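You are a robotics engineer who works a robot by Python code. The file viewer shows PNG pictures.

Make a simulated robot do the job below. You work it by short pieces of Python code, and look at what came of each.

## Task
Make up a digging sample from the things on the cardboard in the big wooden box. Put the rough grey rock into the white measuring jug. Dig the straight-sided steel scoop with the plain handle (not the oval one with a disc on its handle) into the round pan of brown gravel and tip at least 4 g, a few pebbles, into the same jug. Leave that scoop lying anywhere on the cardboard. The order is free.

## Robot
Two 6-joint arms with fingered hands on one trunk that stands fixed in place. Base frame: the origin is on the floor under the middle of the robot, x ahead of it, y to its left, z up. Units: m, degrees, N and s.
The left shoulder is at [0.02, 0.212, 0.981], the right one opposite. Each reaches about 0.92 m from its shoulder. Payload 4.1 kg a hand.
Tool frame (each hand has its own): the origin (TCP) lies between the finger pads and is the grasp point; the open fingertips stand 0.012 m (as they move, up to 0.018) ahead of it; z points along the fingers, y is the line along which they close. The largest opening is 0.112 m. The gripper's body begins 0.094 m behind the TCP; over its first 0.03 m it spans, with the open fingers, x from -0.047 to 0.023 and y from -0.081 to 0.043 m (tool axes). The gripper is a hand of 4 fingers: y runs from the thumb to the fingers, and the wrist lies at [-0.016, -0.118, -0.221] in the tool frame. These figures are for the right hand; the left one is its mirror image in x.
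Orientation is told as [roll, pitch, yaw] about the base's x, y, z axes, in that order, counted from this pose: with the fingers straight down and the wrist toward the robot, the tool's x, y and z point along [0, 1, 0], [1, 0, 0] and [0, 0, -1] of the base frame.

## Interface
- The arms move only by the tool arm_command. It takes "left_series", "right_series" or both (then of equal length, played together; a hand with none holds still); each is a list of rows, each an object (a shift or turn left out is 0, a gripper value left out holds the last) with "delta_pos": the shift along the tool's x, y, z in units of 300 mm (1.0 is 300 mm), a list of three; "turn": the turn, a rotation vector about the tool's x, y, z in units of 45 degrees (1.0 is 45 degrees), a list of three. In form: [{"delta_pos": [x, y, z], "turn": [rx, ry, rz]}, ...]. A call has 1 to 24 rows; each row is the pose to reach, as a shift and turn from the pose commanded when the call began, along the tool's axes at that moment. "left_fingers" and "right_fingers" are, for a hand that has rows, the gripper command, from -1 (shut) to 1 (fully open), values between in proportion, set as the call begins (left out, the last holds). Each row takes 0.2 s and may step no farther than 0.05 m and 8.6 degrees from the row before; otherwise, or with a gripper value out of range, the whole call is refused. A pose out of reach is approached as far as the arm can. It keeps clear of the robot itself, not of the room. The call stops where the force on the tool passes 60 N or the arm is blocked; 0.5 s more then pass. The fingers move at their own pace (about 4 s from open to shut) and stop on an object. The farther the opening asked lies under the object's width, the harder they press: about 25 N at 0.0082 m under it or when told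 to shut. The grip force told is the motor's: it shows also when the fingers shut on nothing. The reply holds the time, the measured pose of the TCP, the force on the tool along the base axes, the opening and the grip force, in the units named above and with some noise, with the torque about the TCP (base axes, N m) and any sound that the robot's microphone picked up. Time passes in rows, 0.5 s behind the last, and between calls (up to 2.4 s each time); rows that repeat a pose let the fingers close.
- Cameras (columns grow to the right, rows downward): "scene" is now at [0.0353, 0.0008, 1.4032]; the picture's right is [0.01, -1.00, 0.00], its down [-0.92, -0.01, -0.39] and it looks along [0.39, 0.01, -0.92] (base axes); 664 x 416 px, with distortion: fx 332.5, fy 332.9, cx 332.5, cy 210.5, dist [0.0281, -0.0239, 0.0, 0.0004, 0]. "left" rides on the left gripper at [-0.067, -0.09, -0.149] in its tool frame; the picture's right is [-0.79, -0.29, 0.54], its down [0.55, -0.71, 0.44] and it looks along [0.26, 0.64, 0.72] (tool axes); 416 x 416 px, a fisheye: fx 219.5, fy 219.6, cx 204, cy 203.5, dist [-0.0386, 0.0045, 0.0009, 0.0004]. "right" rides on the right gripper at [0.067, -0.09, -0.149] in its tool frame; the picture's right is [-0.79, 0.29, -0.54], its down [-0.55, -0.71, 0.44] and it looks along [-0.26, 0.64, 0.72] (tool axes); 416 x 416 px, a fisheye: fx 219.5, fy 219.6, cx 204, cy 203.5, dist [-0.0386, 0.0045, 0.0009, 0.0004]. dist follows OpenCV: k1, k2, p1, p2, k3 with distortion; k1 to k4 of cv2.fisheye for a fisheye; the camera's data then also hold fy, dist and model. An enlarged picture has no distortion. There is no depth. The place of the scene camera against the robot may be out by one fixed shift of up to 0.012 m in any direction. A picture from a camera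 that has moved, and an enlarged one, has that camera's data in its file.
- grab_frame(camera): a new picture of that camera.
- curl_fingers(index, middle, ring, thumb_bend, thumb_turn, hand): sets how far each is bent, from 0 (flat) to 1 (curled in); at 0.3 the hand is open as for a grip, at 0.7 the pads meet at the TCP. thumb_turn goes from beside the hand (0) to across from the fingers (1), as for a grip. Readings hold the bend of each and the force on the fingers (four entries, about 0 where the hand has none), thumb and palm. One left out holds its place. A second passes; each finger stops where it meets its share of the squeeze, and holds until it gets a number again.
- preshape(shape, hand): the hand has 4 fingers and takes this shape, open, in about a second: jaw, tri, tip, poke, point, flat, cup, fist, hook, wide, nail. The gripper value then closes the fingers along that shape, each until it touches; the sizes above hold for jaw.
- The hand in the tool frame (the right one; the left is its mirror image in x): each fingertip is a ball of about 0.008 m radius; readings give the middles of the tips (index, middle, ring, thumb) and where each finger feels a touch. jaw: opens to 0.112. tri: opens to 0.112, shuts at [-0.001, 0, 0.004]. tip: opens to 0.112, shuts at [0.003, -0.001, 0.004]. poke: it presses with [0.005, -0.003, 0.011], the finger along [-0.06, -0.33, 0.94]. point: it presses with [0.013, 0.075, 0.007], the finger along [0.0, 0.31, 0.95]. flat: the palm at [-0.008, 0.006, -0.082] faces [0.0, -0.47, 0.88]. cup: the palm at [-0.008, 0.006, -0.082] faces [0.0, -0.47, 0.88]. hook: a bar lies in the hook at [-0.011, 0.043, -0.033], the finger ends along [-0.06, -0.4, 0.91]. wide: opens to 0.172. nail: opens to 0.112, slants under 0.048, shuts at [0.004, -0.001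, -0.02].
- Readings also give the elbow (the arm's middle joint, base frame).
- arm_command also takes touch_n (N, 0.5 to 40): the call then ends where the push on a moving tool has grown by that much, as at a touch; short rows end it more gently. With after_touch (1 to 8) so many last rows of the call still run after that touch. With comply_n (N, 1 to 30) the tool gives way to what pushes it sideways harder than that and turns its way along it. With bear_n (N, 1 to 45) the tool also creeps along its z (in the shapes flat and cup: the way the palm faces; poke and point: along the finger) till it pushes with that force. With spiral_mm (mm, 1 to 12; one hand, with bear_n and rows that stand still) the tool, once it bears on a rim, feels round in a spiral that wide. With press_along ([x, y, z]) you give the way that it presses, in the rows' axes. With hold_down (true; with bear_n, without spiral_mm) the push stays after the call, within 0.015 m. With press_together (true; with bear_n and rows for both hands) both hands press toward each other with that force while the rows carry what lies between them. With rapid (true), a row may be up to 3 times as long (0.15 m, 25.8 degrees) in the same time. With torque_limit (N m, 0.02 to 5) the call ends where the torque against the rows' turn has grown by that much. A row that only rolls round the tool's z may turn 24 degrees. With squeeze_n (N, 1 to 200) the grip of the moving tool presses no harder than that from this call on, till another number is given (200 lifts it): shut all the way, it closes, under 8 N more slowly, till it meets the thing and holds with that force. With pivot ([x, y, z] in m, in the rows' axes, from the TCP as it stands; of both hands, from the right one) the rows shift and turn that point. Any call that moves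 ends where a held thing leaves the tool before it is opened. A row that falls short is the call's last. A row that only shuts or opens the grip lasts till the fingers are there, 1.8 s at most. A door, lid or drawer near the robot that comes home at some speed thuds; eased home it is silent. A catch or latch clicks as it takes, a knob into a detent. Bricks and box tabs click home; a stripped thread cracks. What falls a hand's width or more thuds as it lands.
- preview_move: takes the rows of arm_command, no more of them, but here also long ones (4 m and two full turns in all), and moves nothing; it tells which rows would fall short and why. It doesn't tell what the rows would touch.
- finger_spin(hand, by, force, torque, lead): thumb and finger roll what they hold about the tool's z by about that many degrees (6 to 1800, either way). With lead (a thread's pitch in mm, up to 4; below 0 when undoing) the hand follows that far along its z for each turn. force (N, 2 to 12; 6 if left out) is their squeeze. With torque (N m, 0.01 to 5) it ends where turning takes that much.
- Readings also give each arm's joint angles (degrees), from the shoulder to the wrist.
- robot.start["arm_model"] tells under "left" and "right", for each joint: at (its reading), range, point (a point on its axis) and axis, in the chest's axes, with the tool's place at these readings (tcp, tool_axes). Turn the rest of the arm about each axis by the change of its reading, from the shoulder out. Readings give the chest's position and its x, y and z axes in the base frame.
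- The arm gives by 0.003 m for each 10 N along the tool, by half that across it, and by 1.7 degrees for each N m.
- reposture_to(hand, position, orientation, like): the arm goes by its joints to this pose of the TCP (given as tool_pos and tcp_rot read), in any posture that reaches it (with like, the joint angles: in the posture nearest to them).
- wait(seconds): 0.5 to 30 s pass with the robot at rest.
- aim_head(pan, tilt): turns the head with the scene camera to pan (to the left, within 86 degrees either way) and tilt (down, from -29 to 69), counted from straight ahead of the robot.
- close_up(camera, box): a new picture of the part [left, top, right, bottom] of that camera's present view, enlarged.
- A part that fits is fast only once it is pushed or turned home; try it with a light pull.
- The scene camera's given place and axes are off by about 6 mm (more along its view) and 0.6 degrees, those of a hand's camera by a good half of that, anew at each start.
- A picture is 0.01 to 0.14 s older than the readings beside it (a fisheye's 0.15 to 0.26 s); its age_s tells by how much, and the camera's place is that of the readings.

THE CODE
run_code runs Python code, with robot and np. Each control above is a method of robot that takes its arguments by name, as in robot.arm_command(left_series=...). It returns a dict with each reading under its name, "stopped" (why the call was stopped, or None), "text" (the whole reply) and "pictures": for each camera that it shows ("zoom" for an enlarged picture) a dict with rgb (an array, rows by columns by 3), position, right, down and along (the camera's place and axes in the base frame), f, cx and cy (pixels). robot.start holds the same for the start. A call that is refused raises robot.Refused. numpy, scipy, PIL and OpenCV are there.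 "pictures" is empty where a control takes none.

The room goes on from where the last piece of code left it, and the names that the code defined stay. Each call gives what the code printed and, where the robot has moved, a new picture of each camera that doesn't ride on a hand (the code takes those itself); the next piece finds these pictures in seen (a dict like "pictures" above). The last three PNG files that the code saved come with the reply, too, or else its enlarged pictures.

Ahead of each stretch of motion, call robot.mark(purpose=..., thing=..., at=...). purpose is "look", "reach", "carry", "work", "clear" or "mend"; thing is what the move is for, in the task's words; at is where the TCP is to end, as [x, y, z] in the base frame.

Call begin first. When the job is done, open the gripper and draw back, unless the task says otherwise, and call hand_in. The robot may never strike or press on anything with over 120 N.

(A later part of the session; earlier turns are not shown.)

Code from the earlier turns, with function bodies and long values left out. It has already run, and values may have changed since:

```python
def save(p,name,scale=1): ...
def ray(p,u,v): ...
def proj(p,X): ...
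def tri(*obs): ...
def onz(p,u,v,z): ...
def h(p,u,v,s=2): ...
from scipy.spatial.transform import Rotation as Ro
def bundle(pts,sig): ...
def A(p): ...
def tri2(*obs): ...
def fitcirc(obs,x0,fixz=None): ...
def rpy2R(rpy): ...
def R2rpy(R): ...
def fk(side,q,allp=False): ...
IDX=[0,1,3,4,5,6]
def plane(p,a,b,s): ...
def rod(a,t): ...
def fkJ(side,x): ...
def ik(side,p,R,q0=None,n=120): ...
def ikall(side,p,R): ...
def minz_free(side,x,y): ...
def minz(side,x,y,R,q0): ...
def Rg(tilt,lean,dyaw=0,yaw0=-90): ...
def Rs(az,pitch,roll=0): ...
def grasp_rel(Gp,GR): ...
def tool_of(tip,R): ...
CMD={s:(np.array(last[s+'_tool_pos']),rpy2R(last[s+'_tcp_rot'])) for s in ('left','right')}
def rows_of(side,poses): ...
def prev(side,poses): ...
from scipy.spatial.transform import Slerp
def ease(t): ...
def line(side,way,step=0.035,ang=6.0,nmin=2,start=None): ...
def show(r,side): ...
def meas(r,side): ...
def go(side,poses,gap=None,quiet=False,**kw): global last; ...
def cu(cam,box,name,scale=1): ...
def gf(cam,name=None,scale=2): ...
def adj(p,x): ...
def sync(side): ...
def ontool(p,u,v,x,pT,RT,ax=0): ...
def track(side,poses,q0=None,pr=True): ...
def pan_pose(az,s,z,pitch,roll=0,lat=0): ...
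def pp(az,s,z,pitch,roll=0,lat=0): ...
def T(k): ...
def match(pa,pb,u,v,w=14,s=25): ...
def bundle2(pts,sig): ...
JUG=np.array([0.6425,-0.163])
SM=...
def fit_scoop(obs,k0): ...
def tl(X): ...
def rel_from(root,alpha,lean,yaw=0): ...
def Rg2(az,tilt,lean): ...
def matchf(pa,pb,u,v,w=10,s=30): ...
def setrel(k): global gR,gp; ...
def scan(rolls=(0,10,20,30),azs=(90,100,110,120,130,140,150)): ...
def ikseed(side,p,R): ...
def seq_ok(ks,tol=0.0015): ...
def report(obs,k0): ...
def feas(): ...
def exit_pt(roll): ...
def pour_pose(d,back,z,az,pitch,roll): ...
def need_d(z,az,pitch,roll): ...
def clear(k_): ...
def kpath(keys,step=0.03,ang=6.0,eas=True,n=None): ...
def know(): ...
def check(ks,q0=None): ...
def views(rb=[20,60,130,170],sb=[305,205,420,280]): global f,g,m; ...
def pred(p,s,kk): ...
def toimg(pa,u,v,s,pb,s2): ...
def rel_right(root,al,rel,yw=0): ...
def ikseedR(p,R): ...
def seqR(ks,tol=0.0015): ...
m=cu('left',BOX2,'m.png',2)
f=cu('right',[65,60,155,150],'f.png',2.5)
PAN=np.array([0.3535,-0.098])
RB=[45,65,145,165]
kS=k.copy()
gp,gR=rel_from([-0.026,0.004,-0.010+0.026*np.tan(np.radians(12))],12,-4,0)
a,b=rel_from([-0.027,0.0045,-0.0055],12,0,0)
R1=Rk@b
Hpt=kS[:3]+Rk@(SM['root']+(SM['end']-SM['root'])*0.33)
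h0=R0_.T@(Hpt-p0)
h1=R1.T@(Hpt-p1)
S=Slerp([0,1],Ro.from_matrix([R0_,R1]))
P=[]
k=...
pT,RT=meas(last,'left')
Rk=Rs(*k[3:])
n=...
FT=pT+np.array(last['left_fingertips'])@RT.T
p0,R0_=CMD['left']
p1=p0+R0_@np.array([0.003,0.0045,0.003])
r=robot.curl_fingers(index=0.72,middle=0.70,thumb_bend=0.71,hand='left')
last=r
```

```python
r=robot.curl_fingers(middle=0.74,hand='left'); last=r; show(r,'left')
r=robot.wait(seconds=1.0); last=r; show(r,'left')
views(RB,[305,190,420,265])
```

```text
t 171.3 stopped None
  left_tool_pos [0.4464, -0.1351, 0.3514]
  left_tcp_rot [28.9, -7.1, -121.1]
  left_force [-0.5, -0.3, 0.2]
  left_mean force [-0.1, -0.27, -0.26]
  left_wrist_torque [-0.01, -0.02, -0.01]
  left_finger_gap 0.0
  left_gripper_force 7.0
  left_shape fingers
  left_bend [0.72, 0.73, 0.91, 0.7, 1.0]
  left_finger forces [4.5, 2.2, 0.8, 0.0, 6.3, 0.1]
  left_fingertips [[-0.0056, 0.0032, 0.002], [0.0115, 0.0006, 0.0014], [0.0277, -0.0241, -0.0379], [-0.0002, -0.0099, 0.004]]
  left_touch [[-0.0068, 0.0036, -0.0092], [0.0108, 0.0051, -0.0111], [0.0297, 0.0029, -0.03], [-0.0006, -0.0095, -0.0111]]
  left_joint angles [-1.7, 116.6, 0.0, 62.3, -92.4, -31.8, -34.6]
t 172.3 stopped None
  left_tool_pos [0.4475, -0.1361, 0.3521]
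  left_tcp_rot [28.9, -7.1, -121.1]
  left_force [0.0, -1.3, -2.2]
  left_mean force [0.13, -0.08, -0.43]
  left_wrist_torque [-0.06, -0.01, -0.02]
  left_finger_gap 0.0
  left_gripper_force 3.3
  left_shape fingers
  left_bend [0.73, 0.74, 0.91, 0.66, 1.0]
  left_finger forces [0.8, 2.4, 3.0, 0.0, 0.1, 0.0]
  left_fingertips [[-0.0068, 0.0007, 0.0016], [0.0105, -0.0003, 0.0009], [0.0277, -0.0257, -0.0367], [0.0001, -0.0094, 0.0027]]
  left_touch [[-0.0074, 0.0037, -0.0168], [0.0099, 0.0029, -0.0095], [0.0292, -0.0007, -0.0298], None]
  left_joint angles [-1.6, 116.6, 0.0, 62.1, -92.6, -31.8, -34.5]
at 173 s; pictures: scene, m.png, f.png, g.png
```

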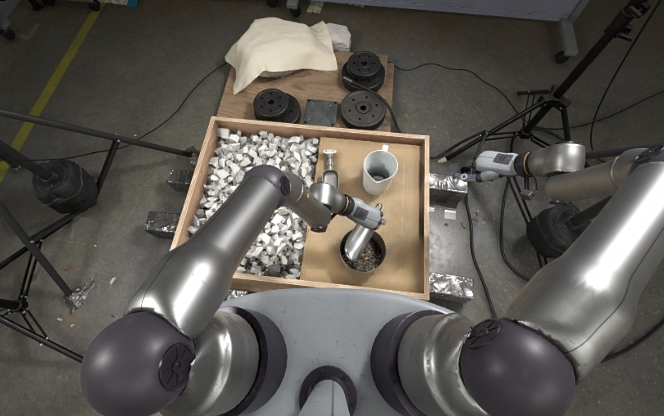

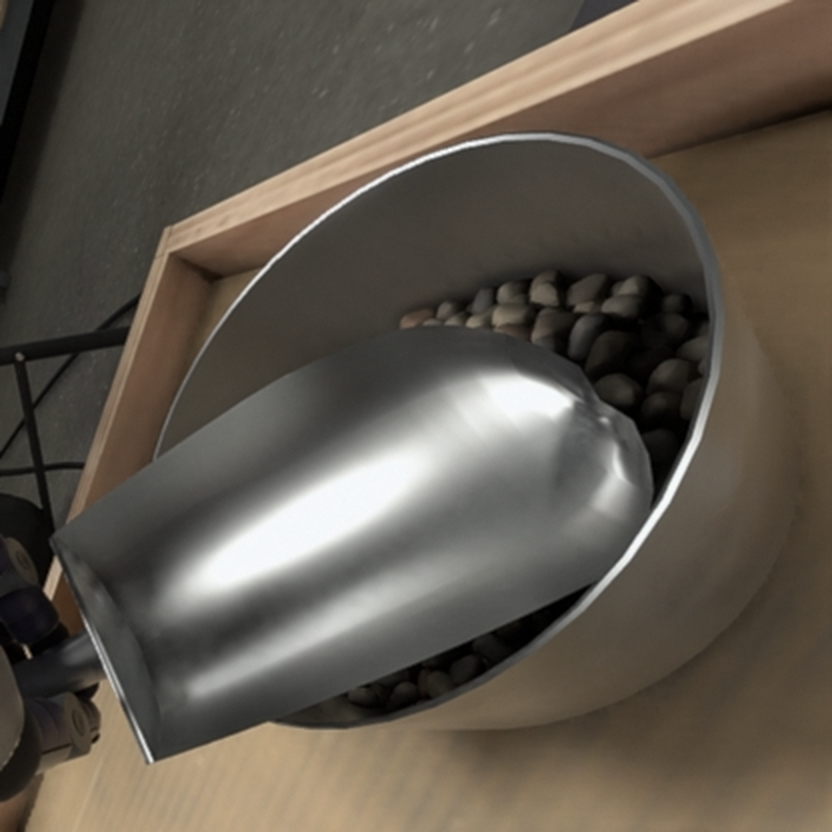

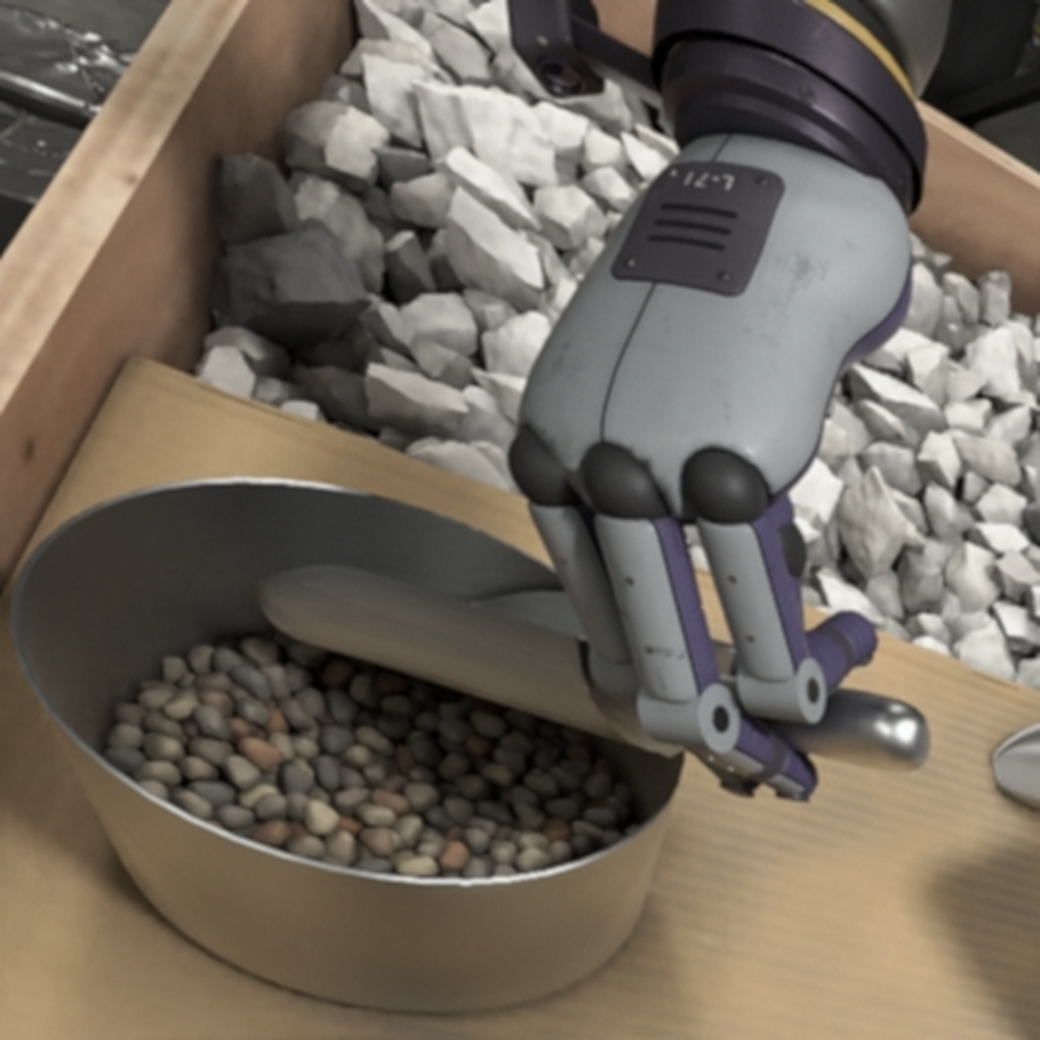

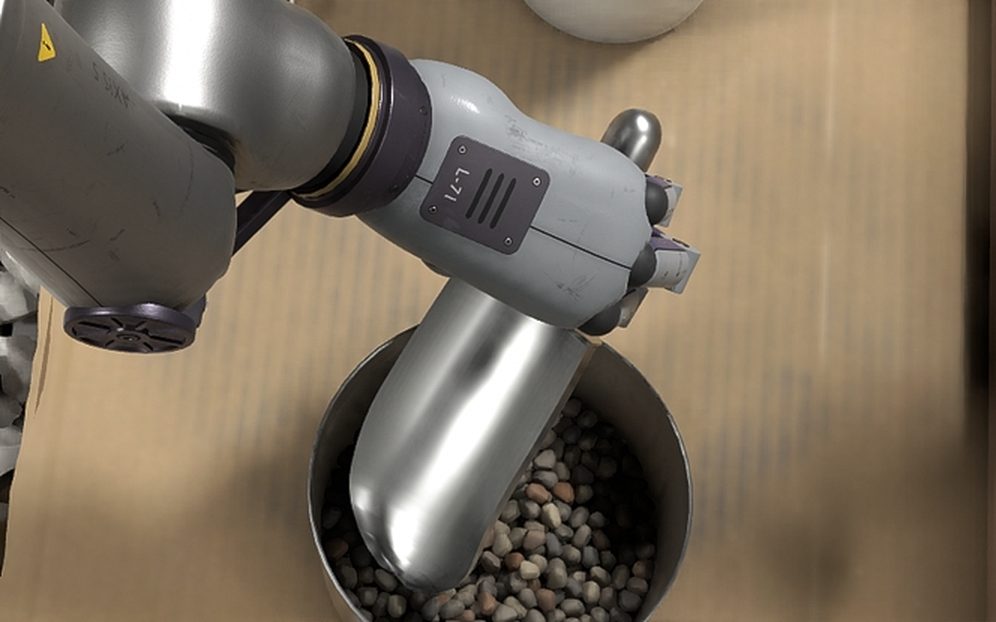

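```python
sync('left')
k=report([('L',h(m,149,764)),('R',h(m,51,537)),('tip',h(m,594,393)),('tip',h(g,410,588,1.5)),('end',h(g,637,134,1.5)),('end',h(f,890,731,2.5)),('tip',h(f,260,583,2.5)),('R',h(g,590,342,1.5))],kS)
pT,RT=meas(last,'left'); Rk=Rs(*k[3:])
for n in SM: print(n,(k[:3]+Rk@SM[n]).round(4),'tool',(RT.T@(k[:3]+Rk@SM[n]-pT)).round(4))
kcur=k.copy(); gpL,gRL=gp.copy(),gR.copy()
DIG=((-0.028,62,0.268),(-0.018,62,0.243),(0.02,48,0.242),(0.058,34,0.242),(0.064,22,0.27),(0.064,8,0.315))
for name,rel_ in (('now',(gpL,gRL)),('a16',rel_from([-0.024,0.002,-0.005],16,3,0)),('a8tip',rel_from([-0.024,0.003,0.006],8,3,0))):
    gp,gR=rel_
    for roll in (0,10):
        for az in (150,165,180,195,210):
            print(name,roll,az,[ikseed('left',*pan_pose(az,s,z,pitch,roll))[1] for s,pitch,z in DIG])
gp,gR=gpL.copy(),gRL.copy()
```

```text
scoop [  0.3271  -0.0573   0.2812 146.3948  25.561   21.6876] err 5.0 root [-0.028  -0.0067 -0.0162] alpha 1.9 yaw 3.6 rel 16.7 wrist [-0.151 -0.051  0.248]
L [ 0.4434 -0.0818  0.3516] tool [-0.0253 -0.0441 -0.0196]
R [ 0.3981 -0.1298  0.3749] tool [-0.0302  0.0228 -0.0397]
tip [ 0.3263 -0.0541  0.2862] tool [-0.1591 -0.0157 -0.0142]
root [ 0.4233 -0.1137  0.3519] tool [-0.028  -0.0067 -0.0162]
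end [ 0.4809 -0.1484  0.3923] tool [ 0.0502 -0.0017 -0.0188]
now 0 150 [0.0121, 0.0277, 0.0124, 0.0072, 0.0, 0.0006]
now 0 165 [0.0222, 0.0384, 0.021, 0.0134, 0.0, 0.0003]
now 0 180 [0.0307, 0.0475, 0.0286, 0.0193, 0.0, 0.0111]
now 0 195 [0.0366, 0.0538, 0.0346, 0.0246, 0.0016, 0.0]
now 0 210 [0.0412, 0.0585, 0.0394, 0.029, 0.0038, 0.0]
now 10 150 [0.003, 0.0186, 0.0051, 0.0018, 0.0, 0.0004]
now 10 165 [0.0131, 0.029, 0.0136, 0.0072, 0.0, 0.0]
now 10 180 [0.0243, 0.0408, 0.0234, 0.0146, 0.0, 0.0]
now 10 195 [0.0339, 0.0509, 0.0324, 0.0224, 0.0, 0.0]
now 10 210 [0.0404, 0.0577, 0.0394, 0.0294, 0.0033, 0.0]
a16 0 150 [0.0, 0.0, 0.0, 0.0, 0.0012, 0.0292]
a16 0 165 [0.0, 0.0, 0.0, 0.0, 0.0, 0.0118]
a16 0 180 [0.0, 0.0043, 0.0, 0.0, 0.0, 0.0]
a16 0 195 [0.0, 0.0149, 0.0, 0.0, 0.0, 0.0]
a16 0 210 [0.0054, 0.0231, 0.0059, 0.0, 0.0, 0.0]
a16 10 150 [0.0, 0.0, 0.0, 0.0, 0.0154, 0.0388]
a16 10 165 [0.0, 0.0, 0.0, 0.0, 0.0, 0.0182]
a16 10 180 [0.0, 0.0, 0.0, 0.0, 0.0, 0.0]
a16 10 195 [0.0, 0.0102, 0.0, 0.0, 0.0, 0.0]
a16 10 210 [0.0058, 0.023, 0.008, 0.0021, 0.0, 0.0]
a8tip 0 150 [0.0, 0.0, 0.0, 0.0, 0.0, 0.0048]
a8tip 0 165 [0.0, 0.0059, 0.0, 0.0, 0.0, 0.0]
a8tip 0 180 [0.0031, 0.0197, 0.0, 0.0, 0.0, 0.0]
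a8tip 0 195 [0.0143, 0.0315, 0.0104, 0.0, 0.0, 0.0]
a8tip 0 210 [0.0217, 0.0391, 0.0187, 0.0067, 0.0, 0.0]
a8tip 10 150 [0.0, 0.0, 0.0, 0.0, 0.0, 0.0155]
a8tip 10 165 [0.0, 0.0, 0.0, 0.0, 0.0, 0.0]
a8tip 10 180 [0.0, 0.0109, 0.0, 0.0, 0.0, 0.0]
a8tip 10 195 [0.0102, 0.0269, 0.0086, 0.0, 0.0, 0.0]
a8tip 10 210 [0.0235, 0.0405, 0.0221, 0.0117, 0.0, 0.0]
at 173 s; pictures: none, as the robot has not moved
```

```python
import inspect
print(SM)
print(last['text'])
views(RB,[305,190,420,265])
```

```text
{'L': array([-0.13 , -0.035,  0.031]), 'R': array([-0.13 ,  0.035,  0.031]), 'tip': array([0.   , 0.   , 0.006]), 'root': array([-0.131,  0.   ,  0.017]), 'end': array([-0.209,  0.   ,  0.025])}
time_s: 172.3
left_tool_pos: [0.4475, -0.1361, 0.3521]
left_tcp_rot: [28.9, -7.1, -121.1]
left_force: [0.0, -1.3, -2.2]
left_mean force: [0.13, -0.08, -0.43]
left_wrist_torque: [-0.06, -0.01, -0.02]
left_finger_gap: 0.0
left_gripper_force: 3.3
left_shape: fingers
left_bend: [0.73, 0.74, 0.91, 0.66, 1.0]
left_finger forces: [0.8, 2.4, 3.0, 0.0, 0.1, 0.0]
left_fingertips: [[-0.0068, 0.0007, 0.0016], [0.0105, -0.0003, 0.0009], [0.0277, -0.0257, -0.0367], [0.0001, -0.0094, 0.0027]]
left_touch: [[-0.0074, 0.0037, -0.0168], [0.0099, 0.0029, -0.0095], [0.0292, -0.0007, -0.0298], -]
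left_joint angles: [-1.6, 116.6, 0.0, 62.1, -92.6, -31.8, -34.5]
left_elbow: [0.3351, 0.1345, 0.7967]
right_tool_pos: [0.5004, -0.4188, 0.5185]
right_tcp_rot: [0.2, -0.2, 55.0]
right_force: [0.3, 0.7, 0.4]
right_mean force: [-0.12, -0.02, -0.21]
right_wrist_torque: [0.0, 0.03, 0.0]
right_finger_gap: 0.0
right_gripper_force: 24.9
right_shape: hook
right_bend: [1.0, 1.0, 1.0, 0.82, 0.13]
right_finger forces: [0.1, 0.1, 0.0, 0.0, 0.0, 0.1]
right_fingertips: [[0.0058, -0.0209, -0.0655], [-0.0115, -0.0264, -0.0696], [-0.027, -0.0293, -0.0782], [0.0426, 0.0579, -0.0481]]
right_joint angles: [45.8, 70.5, 0.0, 81.5, -131.8, -30.9, 33.0]
right_elbow: [0.2732, -0.4879, 0.9776]
chest position: [0.0001, -0.0001, 0.9813]
chest axes: [[1.0, 0.0, 0.0], [0.0, 1.0, 0.0], [0.0, 0.0, 1.0]]
head pan, tilt: [0.7, 66.9]
at 177 s; pictures: m.png, f.png, g.png
```

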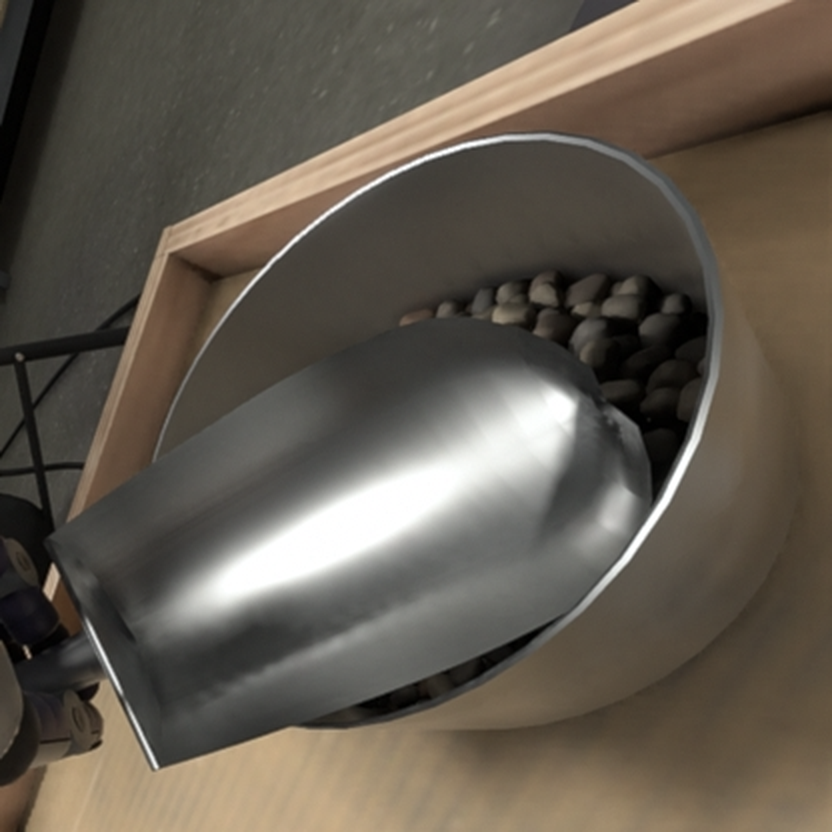

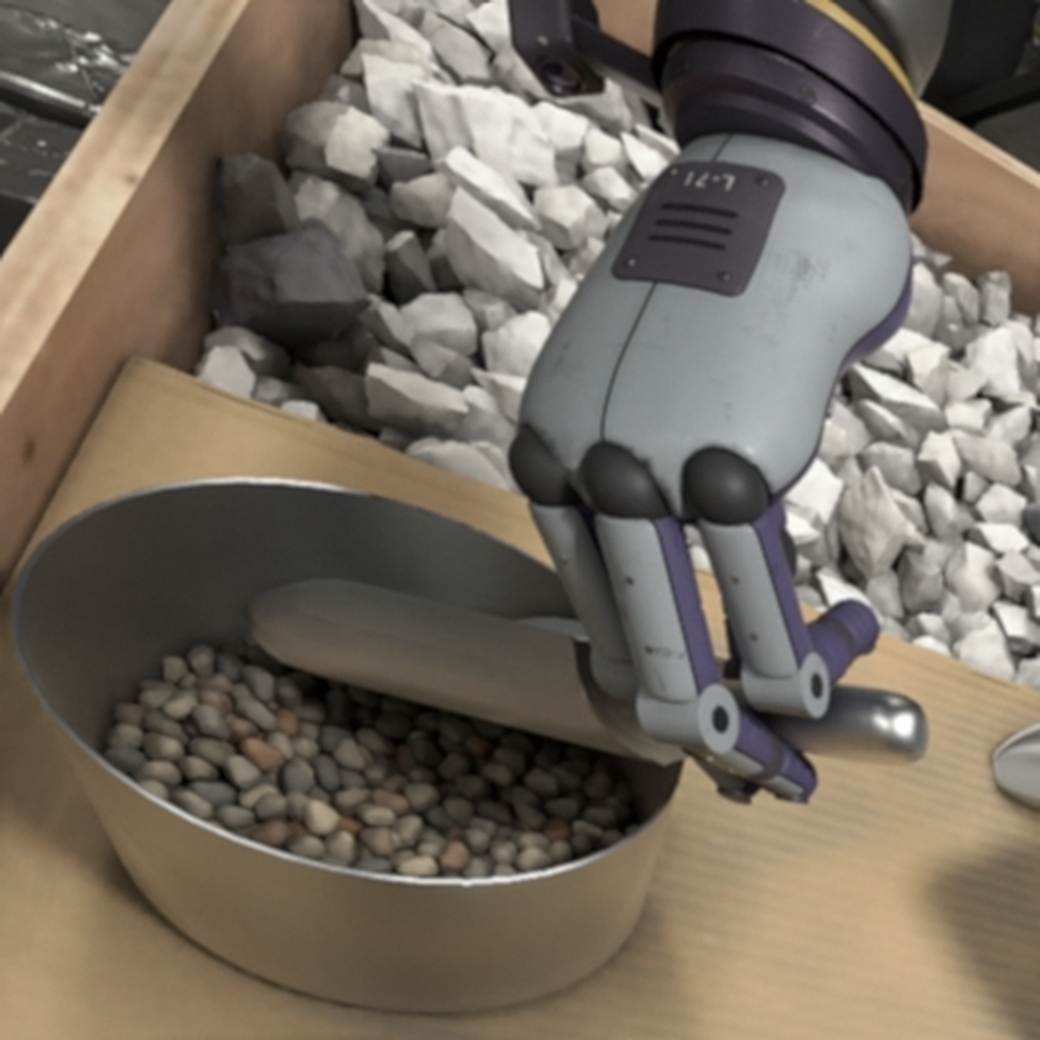

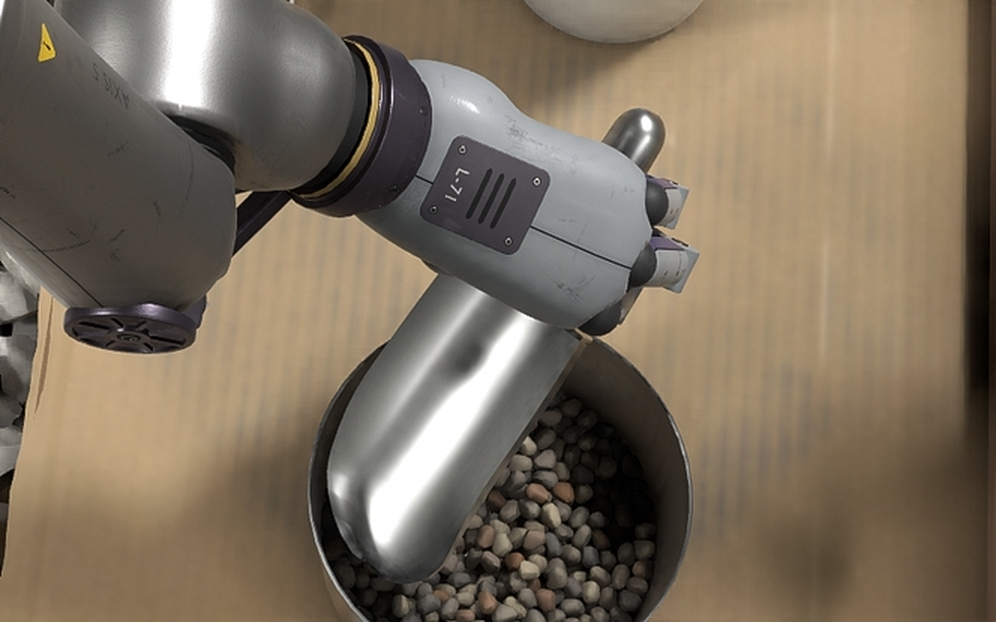

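```python
MY=np.diag([1.,-1,1]); MX=np.diag([-1.,1,1])
def Tg(k,g_,side):
    gp_,gR_=g_
    if side=='right': gp_=MY@gp_; gR_=MY@gR_@MX
    R=Rs(*k[3:]); return np.array(k[:3])+R@gp_, R@gR_
DIG=[(-0.028,62,.268),(-0.018,62,.243),(0.02,48,.242),(0.058,34,.242),(0.064,22,.27),(0.064,8,.315)]
def seqe(side,g_,ks):
    p,R=Tg(ks[0],g_,side); q,e=ikseed(side,p,R); es=[e]; qs=[q]
    for k_ in ks[1:]:
        q,e=ik(side,*Tg(k_,g_,side),q,80); es.append(e); qs.append(q)
    return np.array(es),np.array(qs)
import time
t0=time.time()
for al,rl in [(0,0),(0,20),(8,10),(16,3),(16,25)]:
    g_=rel_from([-0.022,0.0,-0.005],al,rl)
    out=[]
    for az in range(100,261,20):
        es,qs=seqe('right',g_,[pp(az,s,z,pi,0) for s,pi,z in DIG])
        out.append((az,round(es.max()*1000),int(qs[:,1].max()),int(qs[:,5].min()),int(qs[:,5].max())))
    print(al,rl,'dig',out)
    out=[]
    for az in range(60,241,20):
        es,qs=seqe('right',g_,[[JUG[0],JUG[1],0.385,az,pi,0] for pi in (0,20,35,50)])
        out.append((az,round(es.max()*1000),int(qs[:,1].max()),int(qs[:,5].min()),int(qs[:,5].max())))
    print('   pour',out, round(time.time()-t0))
```

```text
0 0 dig [(100, 45, 118, -88, -71), (120, 42, 118, -96, -62), (140, 28, 118, -105, -49), (160, 2, 118, -97, -36), (180, 0, 112, -77, -24), (200, 0, 109, -59, -18), (220, 0, 109, -49, -22), (240, 24, 112, -56, -31), (260, 61, 118, -72, -23)]
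   pour [(60, 14, 117, -78, -35), (80, 0, 107, -66, -17), (100, 89, 118, 4, 51), (120, 30, 108, -11, 59), (140, 80, 118, -17, -5), (160, 105, 118, -34, -21), (180, 130, 118, -48, -28), (200, 145, 110, -52, -35), (220, 150, 111, -61, -43), (240, 147, 111, -70, -49)] 0
0 20 dig [(100, 34, 118, -82, -40), (120, 34, 118, -83, -35), (140, 32, 118, -88, -28), (160, 25, 118, -96, -21), (180, 7, 118, -95, -13), (200, 0, 114, -80, -7), (220, 0, 109, -61, -4), (240, 0, 107, -46, -1), (260, 0, 109, -44, 2)]
   pour [(60, 49, 112, -82, -29), (80, 28, 113, -72, -31), (100, 54, 115, -60, -19), (120, 61, 118, 18, 52), (140, 91, 118, 14, 39), (160, 114, 109, 4, 35), (180, 137, 110, -26, 21), (200, 140, 111, -30, 27), (220, 131, 112, -36, 46), (240, 145, 114, -44, 1)] 1
8 10 dig [(100, 20, 118, -82, -51), (120, 19, 118, -87, -42), (140, 13, 118, -94, -30), (160, 0, 117, -94, -19), (180, 0, 112, -82, -11), (200, 0, 107, -65, -6), (220, 18, 105, -48, -3), (240, 37, 105, -38, -13), (260, 62, 108, -48, -5)]
   pour [(60, 16, 113, -78, -19), (80, 0, 107, -65, -9), (100, 57, 118, 22, 54), (120, 62, 118, 14, 39), (140, 100, 118, 18, 26), (160, 124, 118, -23, -18), (180, 144, 118, -36, -25), (200, 152, 116, -50, -34), (220, 152, 111, -54, -39), (240, 155, 113, -50, -18)] 1
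16 3 dig [(100, 8, 118, -83, -58), (120, 4, 118, -90, -43), (140, 0, 115, -93, -29), (160, 0, 111, -85, -18), (180, 0, 106, -69, -16), (200, 6, 107, -52, -14), (220, 35, 107, -39, -17), (240, 64, 108, -37, -22), (260, 94, 109, -52, -10)]
   pour [(60, 0, 103, -69, -27), (80, 0, 96, -55, 0), (100, 14, 107, -18, 53), (120, 62, 107, -21, 41), (140, 105, 107, -24, 21), (160, 139, 115, -32, -24), (180, 163, 115, -44, -32), (200, 175, 110, -47, -39), (220, 177, 110, -57, -43), (240, 168, 113, -54, -37)] 2
16 25 dig [(100, 0, 117, -73, -22), (120, 0, 117, -73, -11), (140, 4, 116, -76, -8), (160, 24, 115, -81, 6), (180, 0, 113, -81, 8), (200, 1, 109, -73, 8), (220, 4, 106, -59, 12), (240, 5, 106, -44, 13), (260, 8, 106, -30, 14)]
   pour [(60, 29, 109, -80, -18), (80, 12, 117, 35, 67), (100, 54, 118, 32, 59), (120, 131, 101, -42, -13), (140, 167, 99, -27, -7), (160, 192, 100, -12, -2), (180, 165, 110, -33, 4), (200, 163, 111, -37, 2), (220, 149, 113, -42, -2), (240, 126, 115, -47, -11)] 2
at 177 s; pictures: none, as the robot has not moved
```

```python
sync('left'); k0=know(); print(k0.round(4), clear(k0))
for n in SM:
    X=k0[:3]+Rs(*k0[3:])@SM[n]
    print(n, (np.array(proj(A(m),X))*2).round(), (np.array(proj(A(f),X))*2.5).round(), (np.array(proj(A(g),X))*1.5).round())
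for az in (155,165,175):
  for roll in (5,15,22):
    k1=pp(az,0.024,0.258,33,roll)
    q,e=ik('left',*T(k1),last['left_joint angles']); print(az,roll,q[IDX],e,clear(k1))
```

```text
[  0.3271  -0.0573   0.2812 146.3948  25.561   21.6876] [0.012, 0.0271, 0.0256, 0.2805]
L [[151. 757.]] [[740. 645.]] [[463. 251.]]
R [[ 49. 534.]] [[576. 649.]] [[592. 338.]]
tip [[598. 374.]] [[304. 628.]] [[390. 574.]]
root [[113. 641.]] [[670. 696.]] [[543. 298.]]
end [[-83. 748.]] [[902. 735.]] [[636. 127.]]
155 5 [-21.2 117.6  69.  -20.7 -35.7 -82.1] 0.0 [0.0046, 0.0288, 0.017, 0.258]
155 15 [-12.  117.3  69.3 -44.9 -37.3 -69.4] 0.0 [0.003, 0.0288, 0.0165, 0.258]
155 22 [ -5.6 118.   66.6 -63.1 -38.2 -58.6] 0.0021 [0.0012, 0.0288, 0.016, 0.2576]
165 5 [-22.7 117.9  68.7  -8.6 -38.8 -83.5] 0.0 [0.0046, 0.0288, 0.017, 0.258]
165 15 [-13.8 117.2  71.4 -30.5 -41.9 -73.6] 0.0 [0.003, 0.0288, 0.0165, 0.258]
165 22 [ -7.2 117.7  70.1 -46.5 -42.9 -66. ] 0.0 [0.0012, 0.0288, 0.016, 0.2576]
175 5 [-24.1 118.   68.5   2.6 -41.6 -83.8] 0.0013 [0.0046, 0.0288, 0.017, 0.258]
175 15 [-15.6 117.5  72.7 -18.1 -46.8 -75.2] 0.0 [0.003, 0.0288, 0.0165, 0.258]
175 22 [ -9.1 117.6  73.1 -32.4 -48.6 -70.1] 0.0 [0.0012, 0.0288, 0.016, 0.2576]
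at 177 s; pictures: none, as the robot has not moved
```

```python
k1=pp(166,0.024,0.259,32,10)
ks=kpath([k0,k1],step=0.012,ang=3.5)
check(ks)
robot.mark(purpose='mend',thing='straight-sided steel scoop',at=[float(v) for v in T(k1)[0]])
r=go('left',[T(k_) for k_ in ks])
views(RB,[305,190,420,265])
```

```text
[ 0.327 -0.06   0.279] [148.  26.  21.] [ -3.1 116.   64.5 -84.3 -31.3 -40.6] 0.0 [0.0112, 0.0275, 0.0248, 0.2787]
[ 0.328 -0.064  0.277] [150.  27.  19.] [ -5.3 115.4  67.1 -72.8 -31.4 -48.8] 0.0 [0.0101, 0.028, 0.0236, 0.2763]
[ 0.328 -0.069  0.274] [153.  28.  18.] [ -7.7 115.2  69.1 -60.6 -32.3 -56.9] 0.0 [0.0086, 0.0286, 0.0223, 0.2733]
[ 0.329 -0.075  0.27 ] [156.  29.  16.] [-10.3 115.3  70.3 -49.  -33.8 -63.8] 0.0 [0.0072, 0.0291, 0.0209, 0.2701]
[ 0.329 -0.08   0.267] [159.  30.  14.] [-12.8 115.7  70.8 -38.8 -35.6 -69.2] 0.0 [0.0058, 0.0294, 0.0195, 0.2667]
[ 0.33  -0.085  0.264] [162.  31.  12.] [-15.1 116.2  70.8 -30.2 -37.2 -73.1] 0.0 [0.0044, 0.0294, 0.0181, 0.2635]
[ 0.33  -0.089  0.261] [164.  31.  11.] [-17.1 116.8  70.4 -23.4 -38.6 -75.8] 0.0 [0.0034, 0.0293, 0.017, 0.2609]
[ 0.33  -0.092  0.259] [166.  32.  10.] [-18.5 117.3  69.9 -18.9 -39.4 -77.5] 0.0 [0.0028, 0.0291, 0.0161, 0.259]
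t 178.8 stopped None
  left_tool_pos [0.46, -0.1234, 0.3447]
  left_tcp_rot [35.9, 2.6, -96.3]
  left_force [0.8, -0.5, -0.2]
  left_wrist_torque [0.02, -0.04, -0.06]
  left_finger_gap 0.0
  left_gripper_force 4.9
  left_shape fingers
  left_bend [0.73, 0.73, 0.9, 0.69, 1.0]
  left_finger forces [1.5, 3.8, 1.2, 0.0, 2.8, 0.0]
  left_fingertips [[-0.0061, 0.0015, 0.0014], [0.0113, 0.0005, -0.0003], [0.0268, -0.0244, -0.0355], [-0.0009, -0.0089, 0.0026]]
  left_touch [[-0.0061, 0.0039, -0.0161], [0.0113, 0.0053, -0.0101], [0.0291, 0.0049, -0.029], [-0.0008, -0.0118, -0.0181]]
  left_joint angles [-18.3, 117.2, 0.0, 70.2, -19.3, -39.4, -77.4]
  left joints allow a turn about the tool's z of [60.0, 0.0]
  cmd [ 0.4613 -0.1243  0.3458] [ 36.2   2.5 -96.1]
at 180 s; pictures: scene, m.png, f.png, g.png
```

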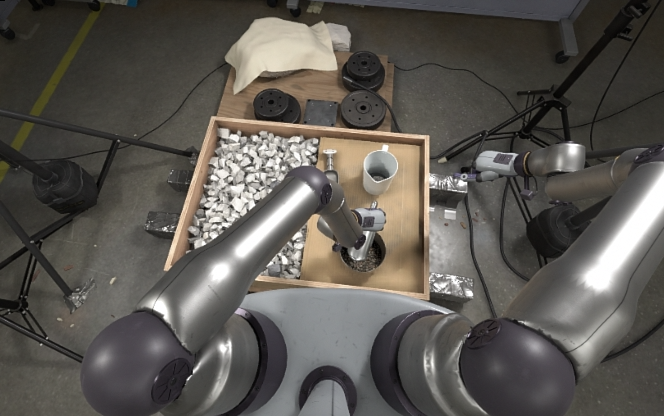

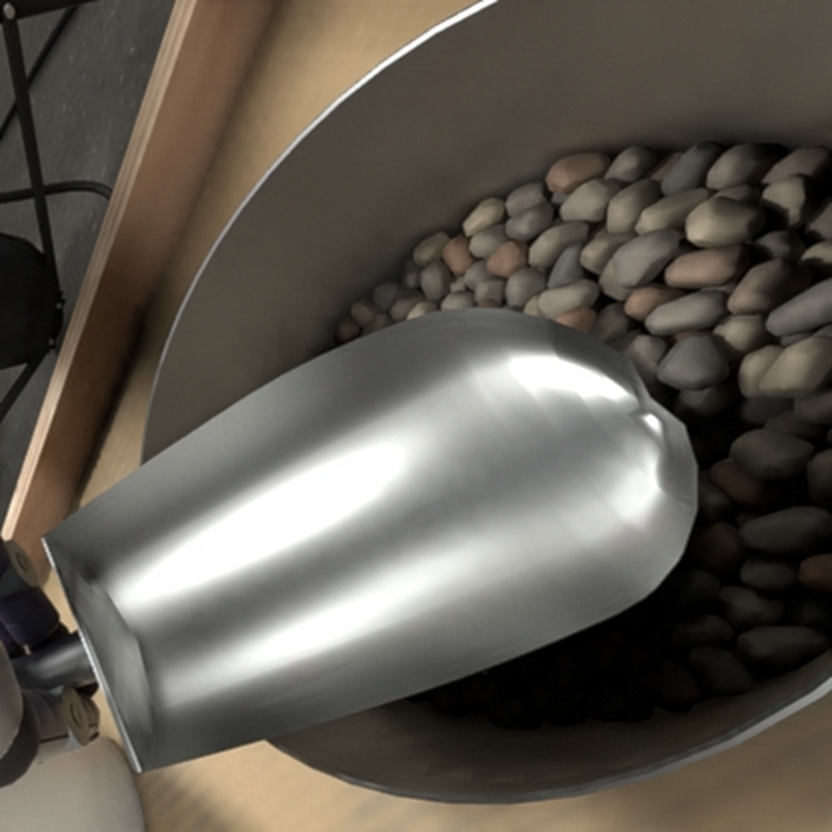

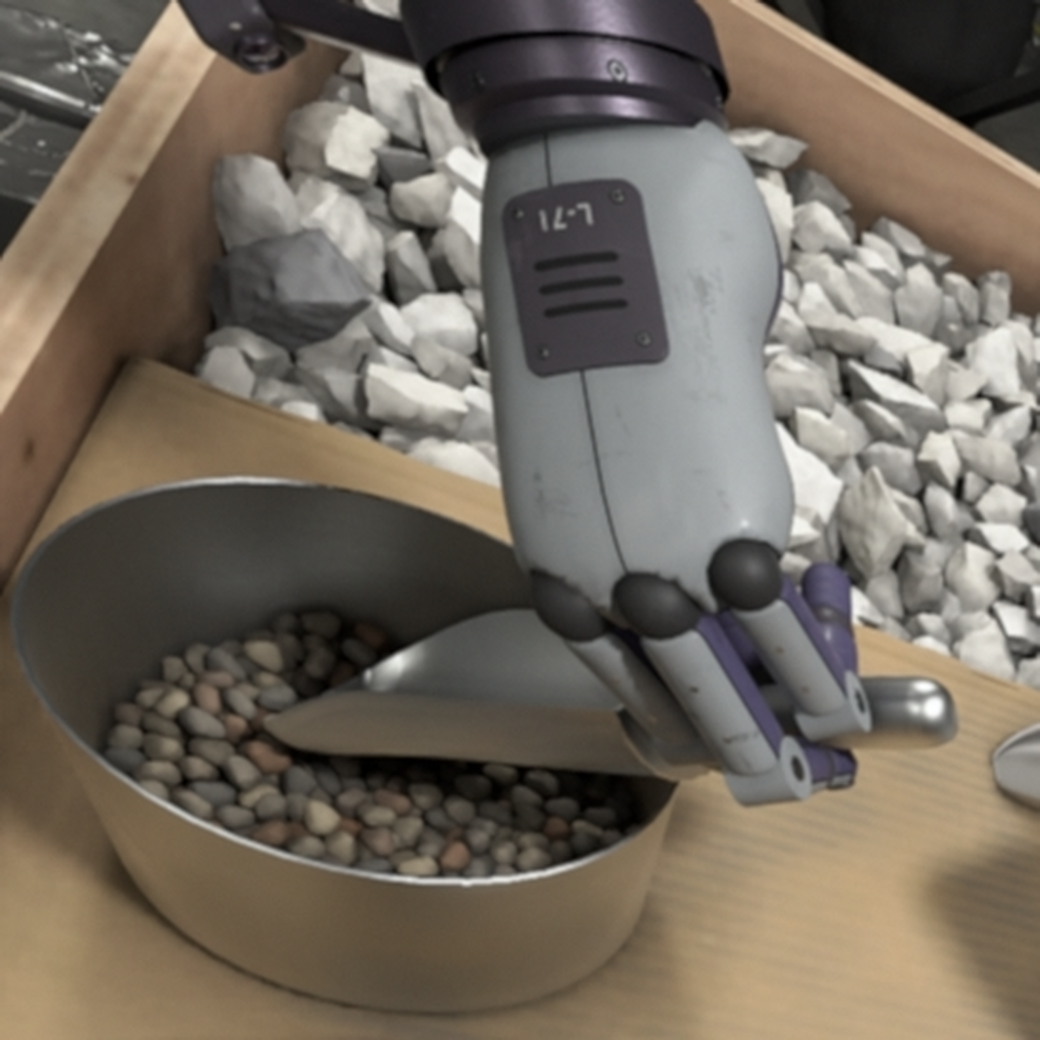

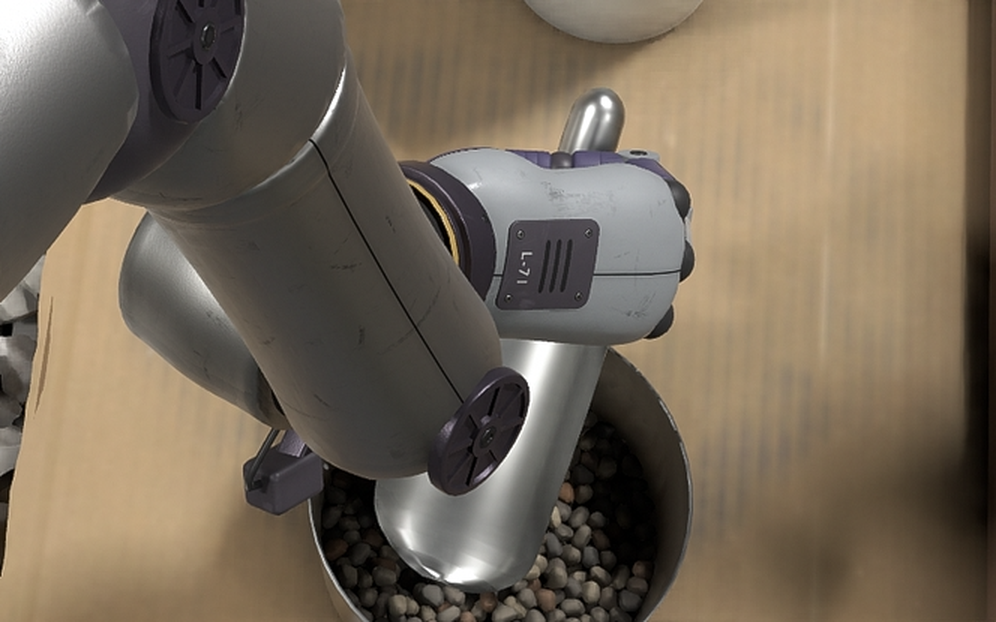

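```python
obs=[('L',h(m,139,771)),('R',h(m,45,540)),('R',h(f,621,712,2.5)),('tip',h(m,646,395)),('tip',h(g,441,585,1.5)),('end',h(g,599,112,1.5)),('end',h(f,925,712,2.5))]
kcur=report(obs,know()); print(clear(kcur))
d=np.array([np.cos(np.radians(kcur[3])),np.sin(np.radians(kcur[3]))]); print('s',(kcur[:2]-PAN)@d,'lat',(kcur[:2]-PAN)@[-d[1],d[0]])
```

```text
scoop [  0.3303  -0.079    0.2658 159.4724  29.6319  12.5903] err 1.2 root [-0.0247 -0.0075 -0.0178] alpha 0.5 yaw 8.8 rel 22.9 wrist [-0.132 -0.027  0.25 ]
[0.0046, 0.0281, 0.0185, 0.2658]
s 0.02838662918741895 lat -0.009635794796402733
at 180 s; pictures: none, as the robot has not moved
```

```python
r=robot.curl_fingers(hand='left',index=0.55,middle=0.56,thumb_bend=0.58); last=r; show(r,'left')
views(RB,[305,190,420,265])
```

```text
t 183.6 stopped None
  left_tool_pos [0.4601, -0.1235, 0.345]
  left_tcp_rot [36.1, 2.5, -96.3]
  left_force [-0.4, 0.4, 0.0]
  left_mean force [0.16, 0.01, 0.25]
  left_wrist_torque [-0.01, 0.03, 0.0]
  left_finger_gap 0.0398
  left_gripper_force 0.2
  left_shape fingers
  left_bend [0.56, 0.56, 0.91, 0.58, 1.0]
  left_finger forces [0.0, 0.0, 0.0, 0.1, 0.0, 0.0]
  left_fingertips [[-0.0075, 0.0263, 0.0039], [0.0109, 0.0264, 0.0037], [0.0267, -0.0237, -0.037], [0.0004, -0.0267, 0.0036]]
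  left_joint angles [-18.3, 117.2, 0.0, 70.3, -19.2, -39.4, -77.4]
at 185 s; pictures: scene, m.png, f.png, g.png
```

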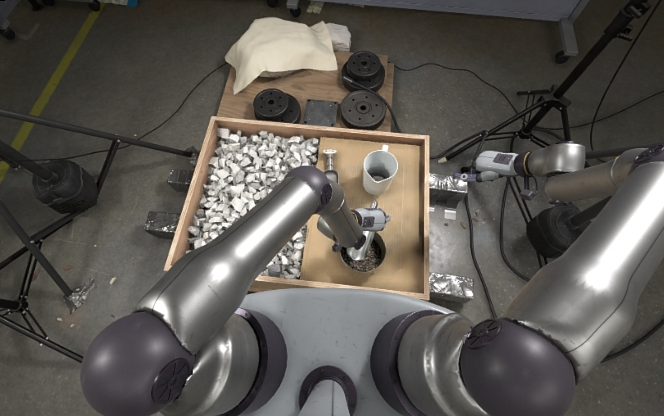

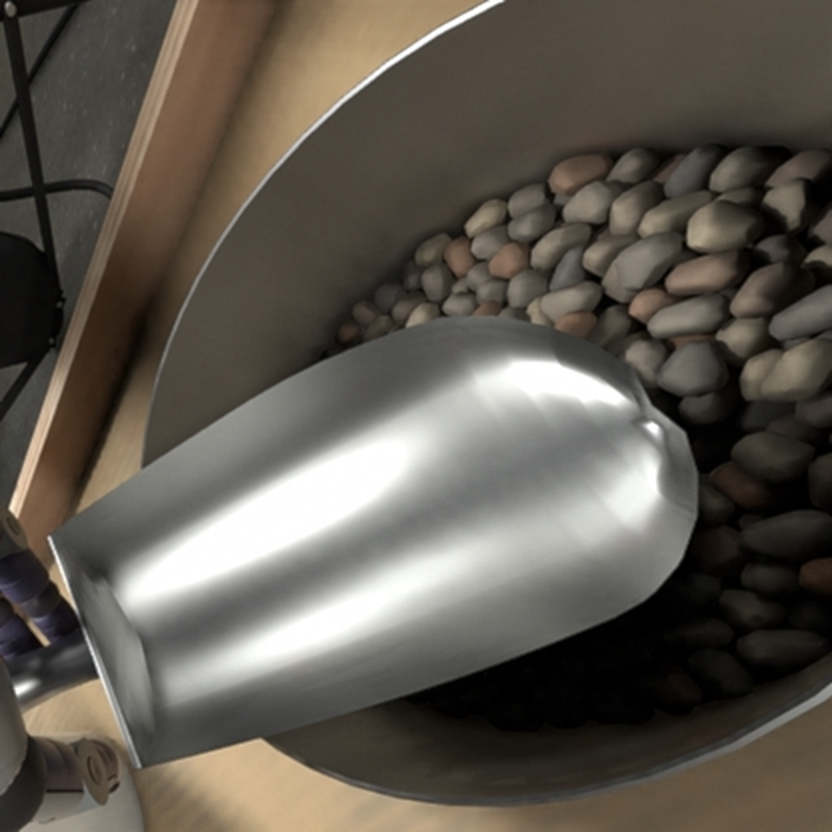

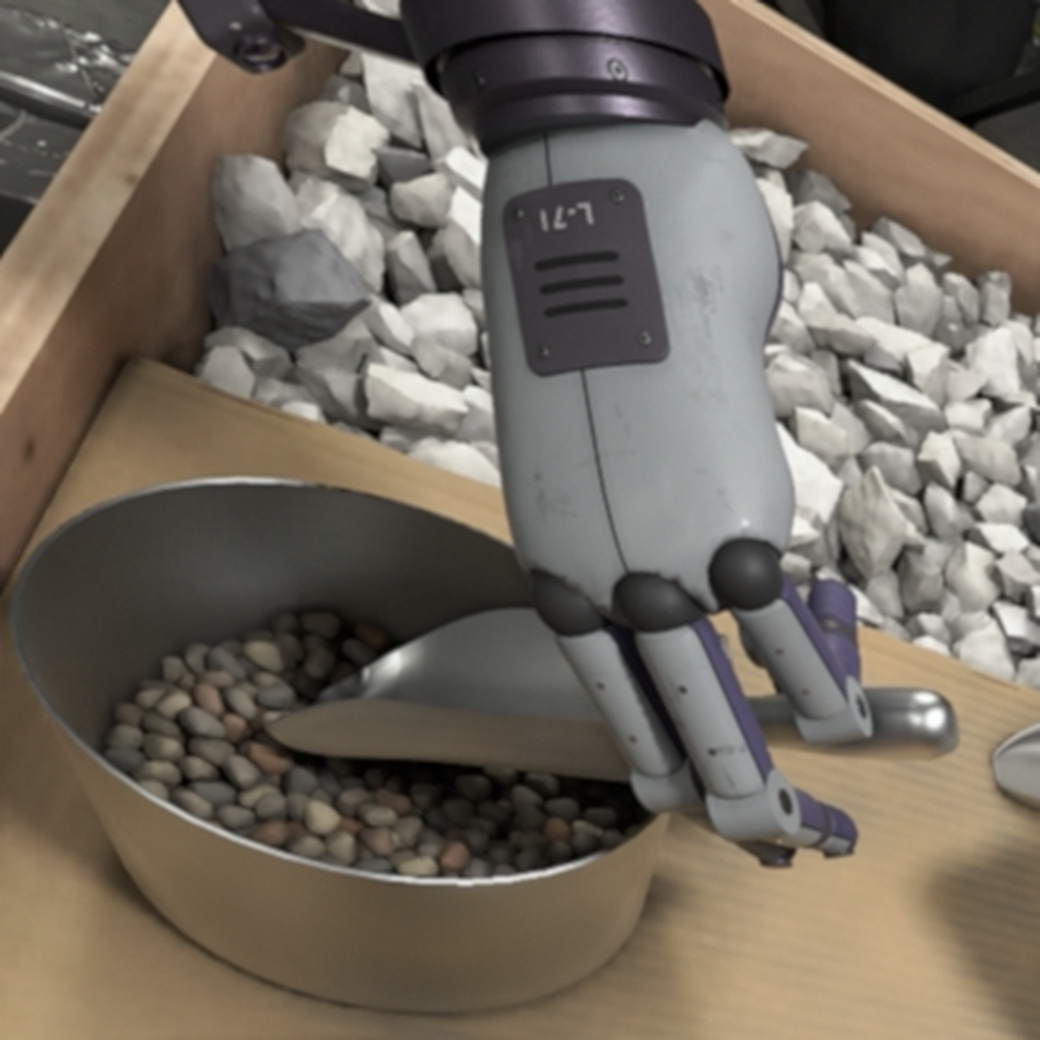

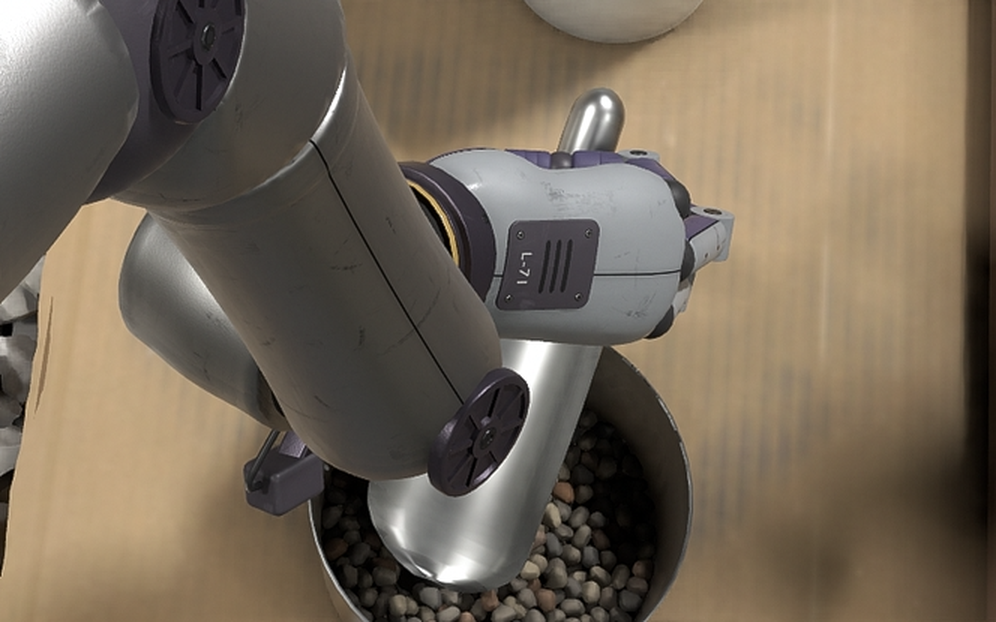

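```python
obs=[('L',h(m,138,767)),('R',h(m,51,539)),('tip',h(m,648,400)),('tip',h(g,435,585,1.5)),('end',h(g,599,113,1.5)),('end',h(f,924,722,2.5))]
kfree=report(obs,kcur); print(clear(kfree))
def seqe2(g_,ks,q0=None):
    p,R=Tg(ks[0],g_,'left')
    q,e=ikseed('left',p,R) if q0 is None else ik('left',p,R,q0); es=[e]; qs=[q]
    for k_ in ks[1:]:
        q,e=ik('left',*Tg(k_,g_,'left'),q,80); es.append(e); qs.append(q)
    return np.array(es),np.array(qs)
for zh in (-0.003,-0.009):
  for al in (10,16,22):
    for rl in (-8,0,8):
        g_=rel_from([-0.024,0.0,zh+0.02*np.tan(np.radians(al))],al,rl)
        p,R=Tg(kfree,g_,'left'); q,e=ikseed('left',p,R)
        print(zh,al,rl,p.round(4),R2rpy(R).round(1),q[IDX],e)
```

```text
scoop [  0.3308  -0.0779   0.265  159.2749  29.1627   8.6161] err 1.2 root [-0.0253 -0.0071 -0.0163] alpha -0.0 yaw 9.4 rel 19.0 wrist [-0.13  -0.043  0.25 ]
[0.0036, 0.0317, 0.0171, 0.265]
-0.003 10 -8 [ 0.451  -0.121   0.3543] [  26.2  -14.5 -119. ] [   4.6  118.    56.3 -106.9  -37.9  -19.8] 0.0036
-0.003 10 0 [ 0.4511 -0.1209  0.3542] [  25.4   -7.5 -114.9] [ -1.9 114.3  66.4 -84.6 -30.5 -36. ] 0.0
-0.003 10 8 [ 0.4511 -0.1207  0.3542] [  25.2   -0.5 -111. ] [ -9.8 112.3  71.8 -58.9 -26.3 -52.7] 0.0
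-0.003 16 -8 [ 0.4512 -0.1212  0.3541] [  20.2  -14.5 -119. ] [   4.2  118.    52.5 -117.5  -37.6   -5.6] 0.0089
-0.003 16 0 [ 0.4513 -0.121   0.354 ] [  19.4   -7.5 -114.9] [  -0.3  115.5   59.8 -104.6  -29.   -13.7] 0.0
-0.003 16 8 [ 0.4514 -0.1208  0.354 ] [  19.2   -0.5 -111. ] [ -8.3 112.4  68.4 -75.6 -21.7 -33.9] 0.0
-0.003 22 -8 [ 0.4516 -0.1214  0.354 ] [  14.2  -14.5 -119. ] [   3.7  118.    49.  -126.8  -38.3    7.3] 0.0166
-0.003 22 0 [ 0.4517 -0.1212  0.354 ] [  13.4   -7.5 -114.9] [   1.1  118.    49.3 -126.9  -32.3   11.5] 0.0023
-0.003 22 8 [ 0.4518 -0.121   0.354 ] [  13.2   -0.5 -111. ] [  -4.7  114.    60.9 -107.5  -20.5   -1.8] 0.0
-0.009 10 -8 [ 0.4527 -0.1235  0.3491] [  26.2  -14.5 -119. ] [   3.9  118.    56.9 -104.7  -37.1  -21.4] 0.0082
-0.009 10 0 [ 0.4531 -0.1226  0.3489] [  25.4   -7.5 -114.9] [ -1.4 115.7  63.7 -87.3 -30.4 -33.3] 0.0
-0.009 10 8 [ 0.4535 -0.1217  0.3488] [  25.2   -0.5 -111. ] [ -9.3 113.4  69.6 -61.1 -25.8 -50.8] 0.0
-0.009 16 -8 [ 0.4524 -0.1234  0.3486] [  20.2  -14.5 -119. ] [   3.7  118.    53.4 -115.2  -36.4   -7.5] 0.0132
-0.009 16 0 [ 0.4528 -0.1225  0.3484] [  19.4   -7.5 -114.9] [   0.2  117.2   56.3 -108.1  -29.5  -10.3] 0.0
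-0.009 16 8 [ 0.4532 -0.1216  0.3483] [  19.2   -0.5 -111. ] [ -7.7 113.6  66.1 -78.8 -21.5 -31.2] 0.0
-0.009 22 -8 [ 0.4522 -0.1234  0.3484] [  14.2  -14.5 -119. ] [   3.3  118.    50.1 -124.8  -37.     5.3] 0.0206
-0.009 22 0 [ 0.4527 -0.1225  0.3482] [  13.4   -7.5 -114.9] [   0.8  118.    50.5 -124.2  -31.     8.8] 0.0064
-0.009 22 8 [ 0.4531 -0.1215  0.3481] [  13.2   -0.5 -111. ] [  -3.8  115.6   57.5 -112.6  -21.2    2.7] 0.0
at 185 s; pictures: none, as the robot has not moved
```

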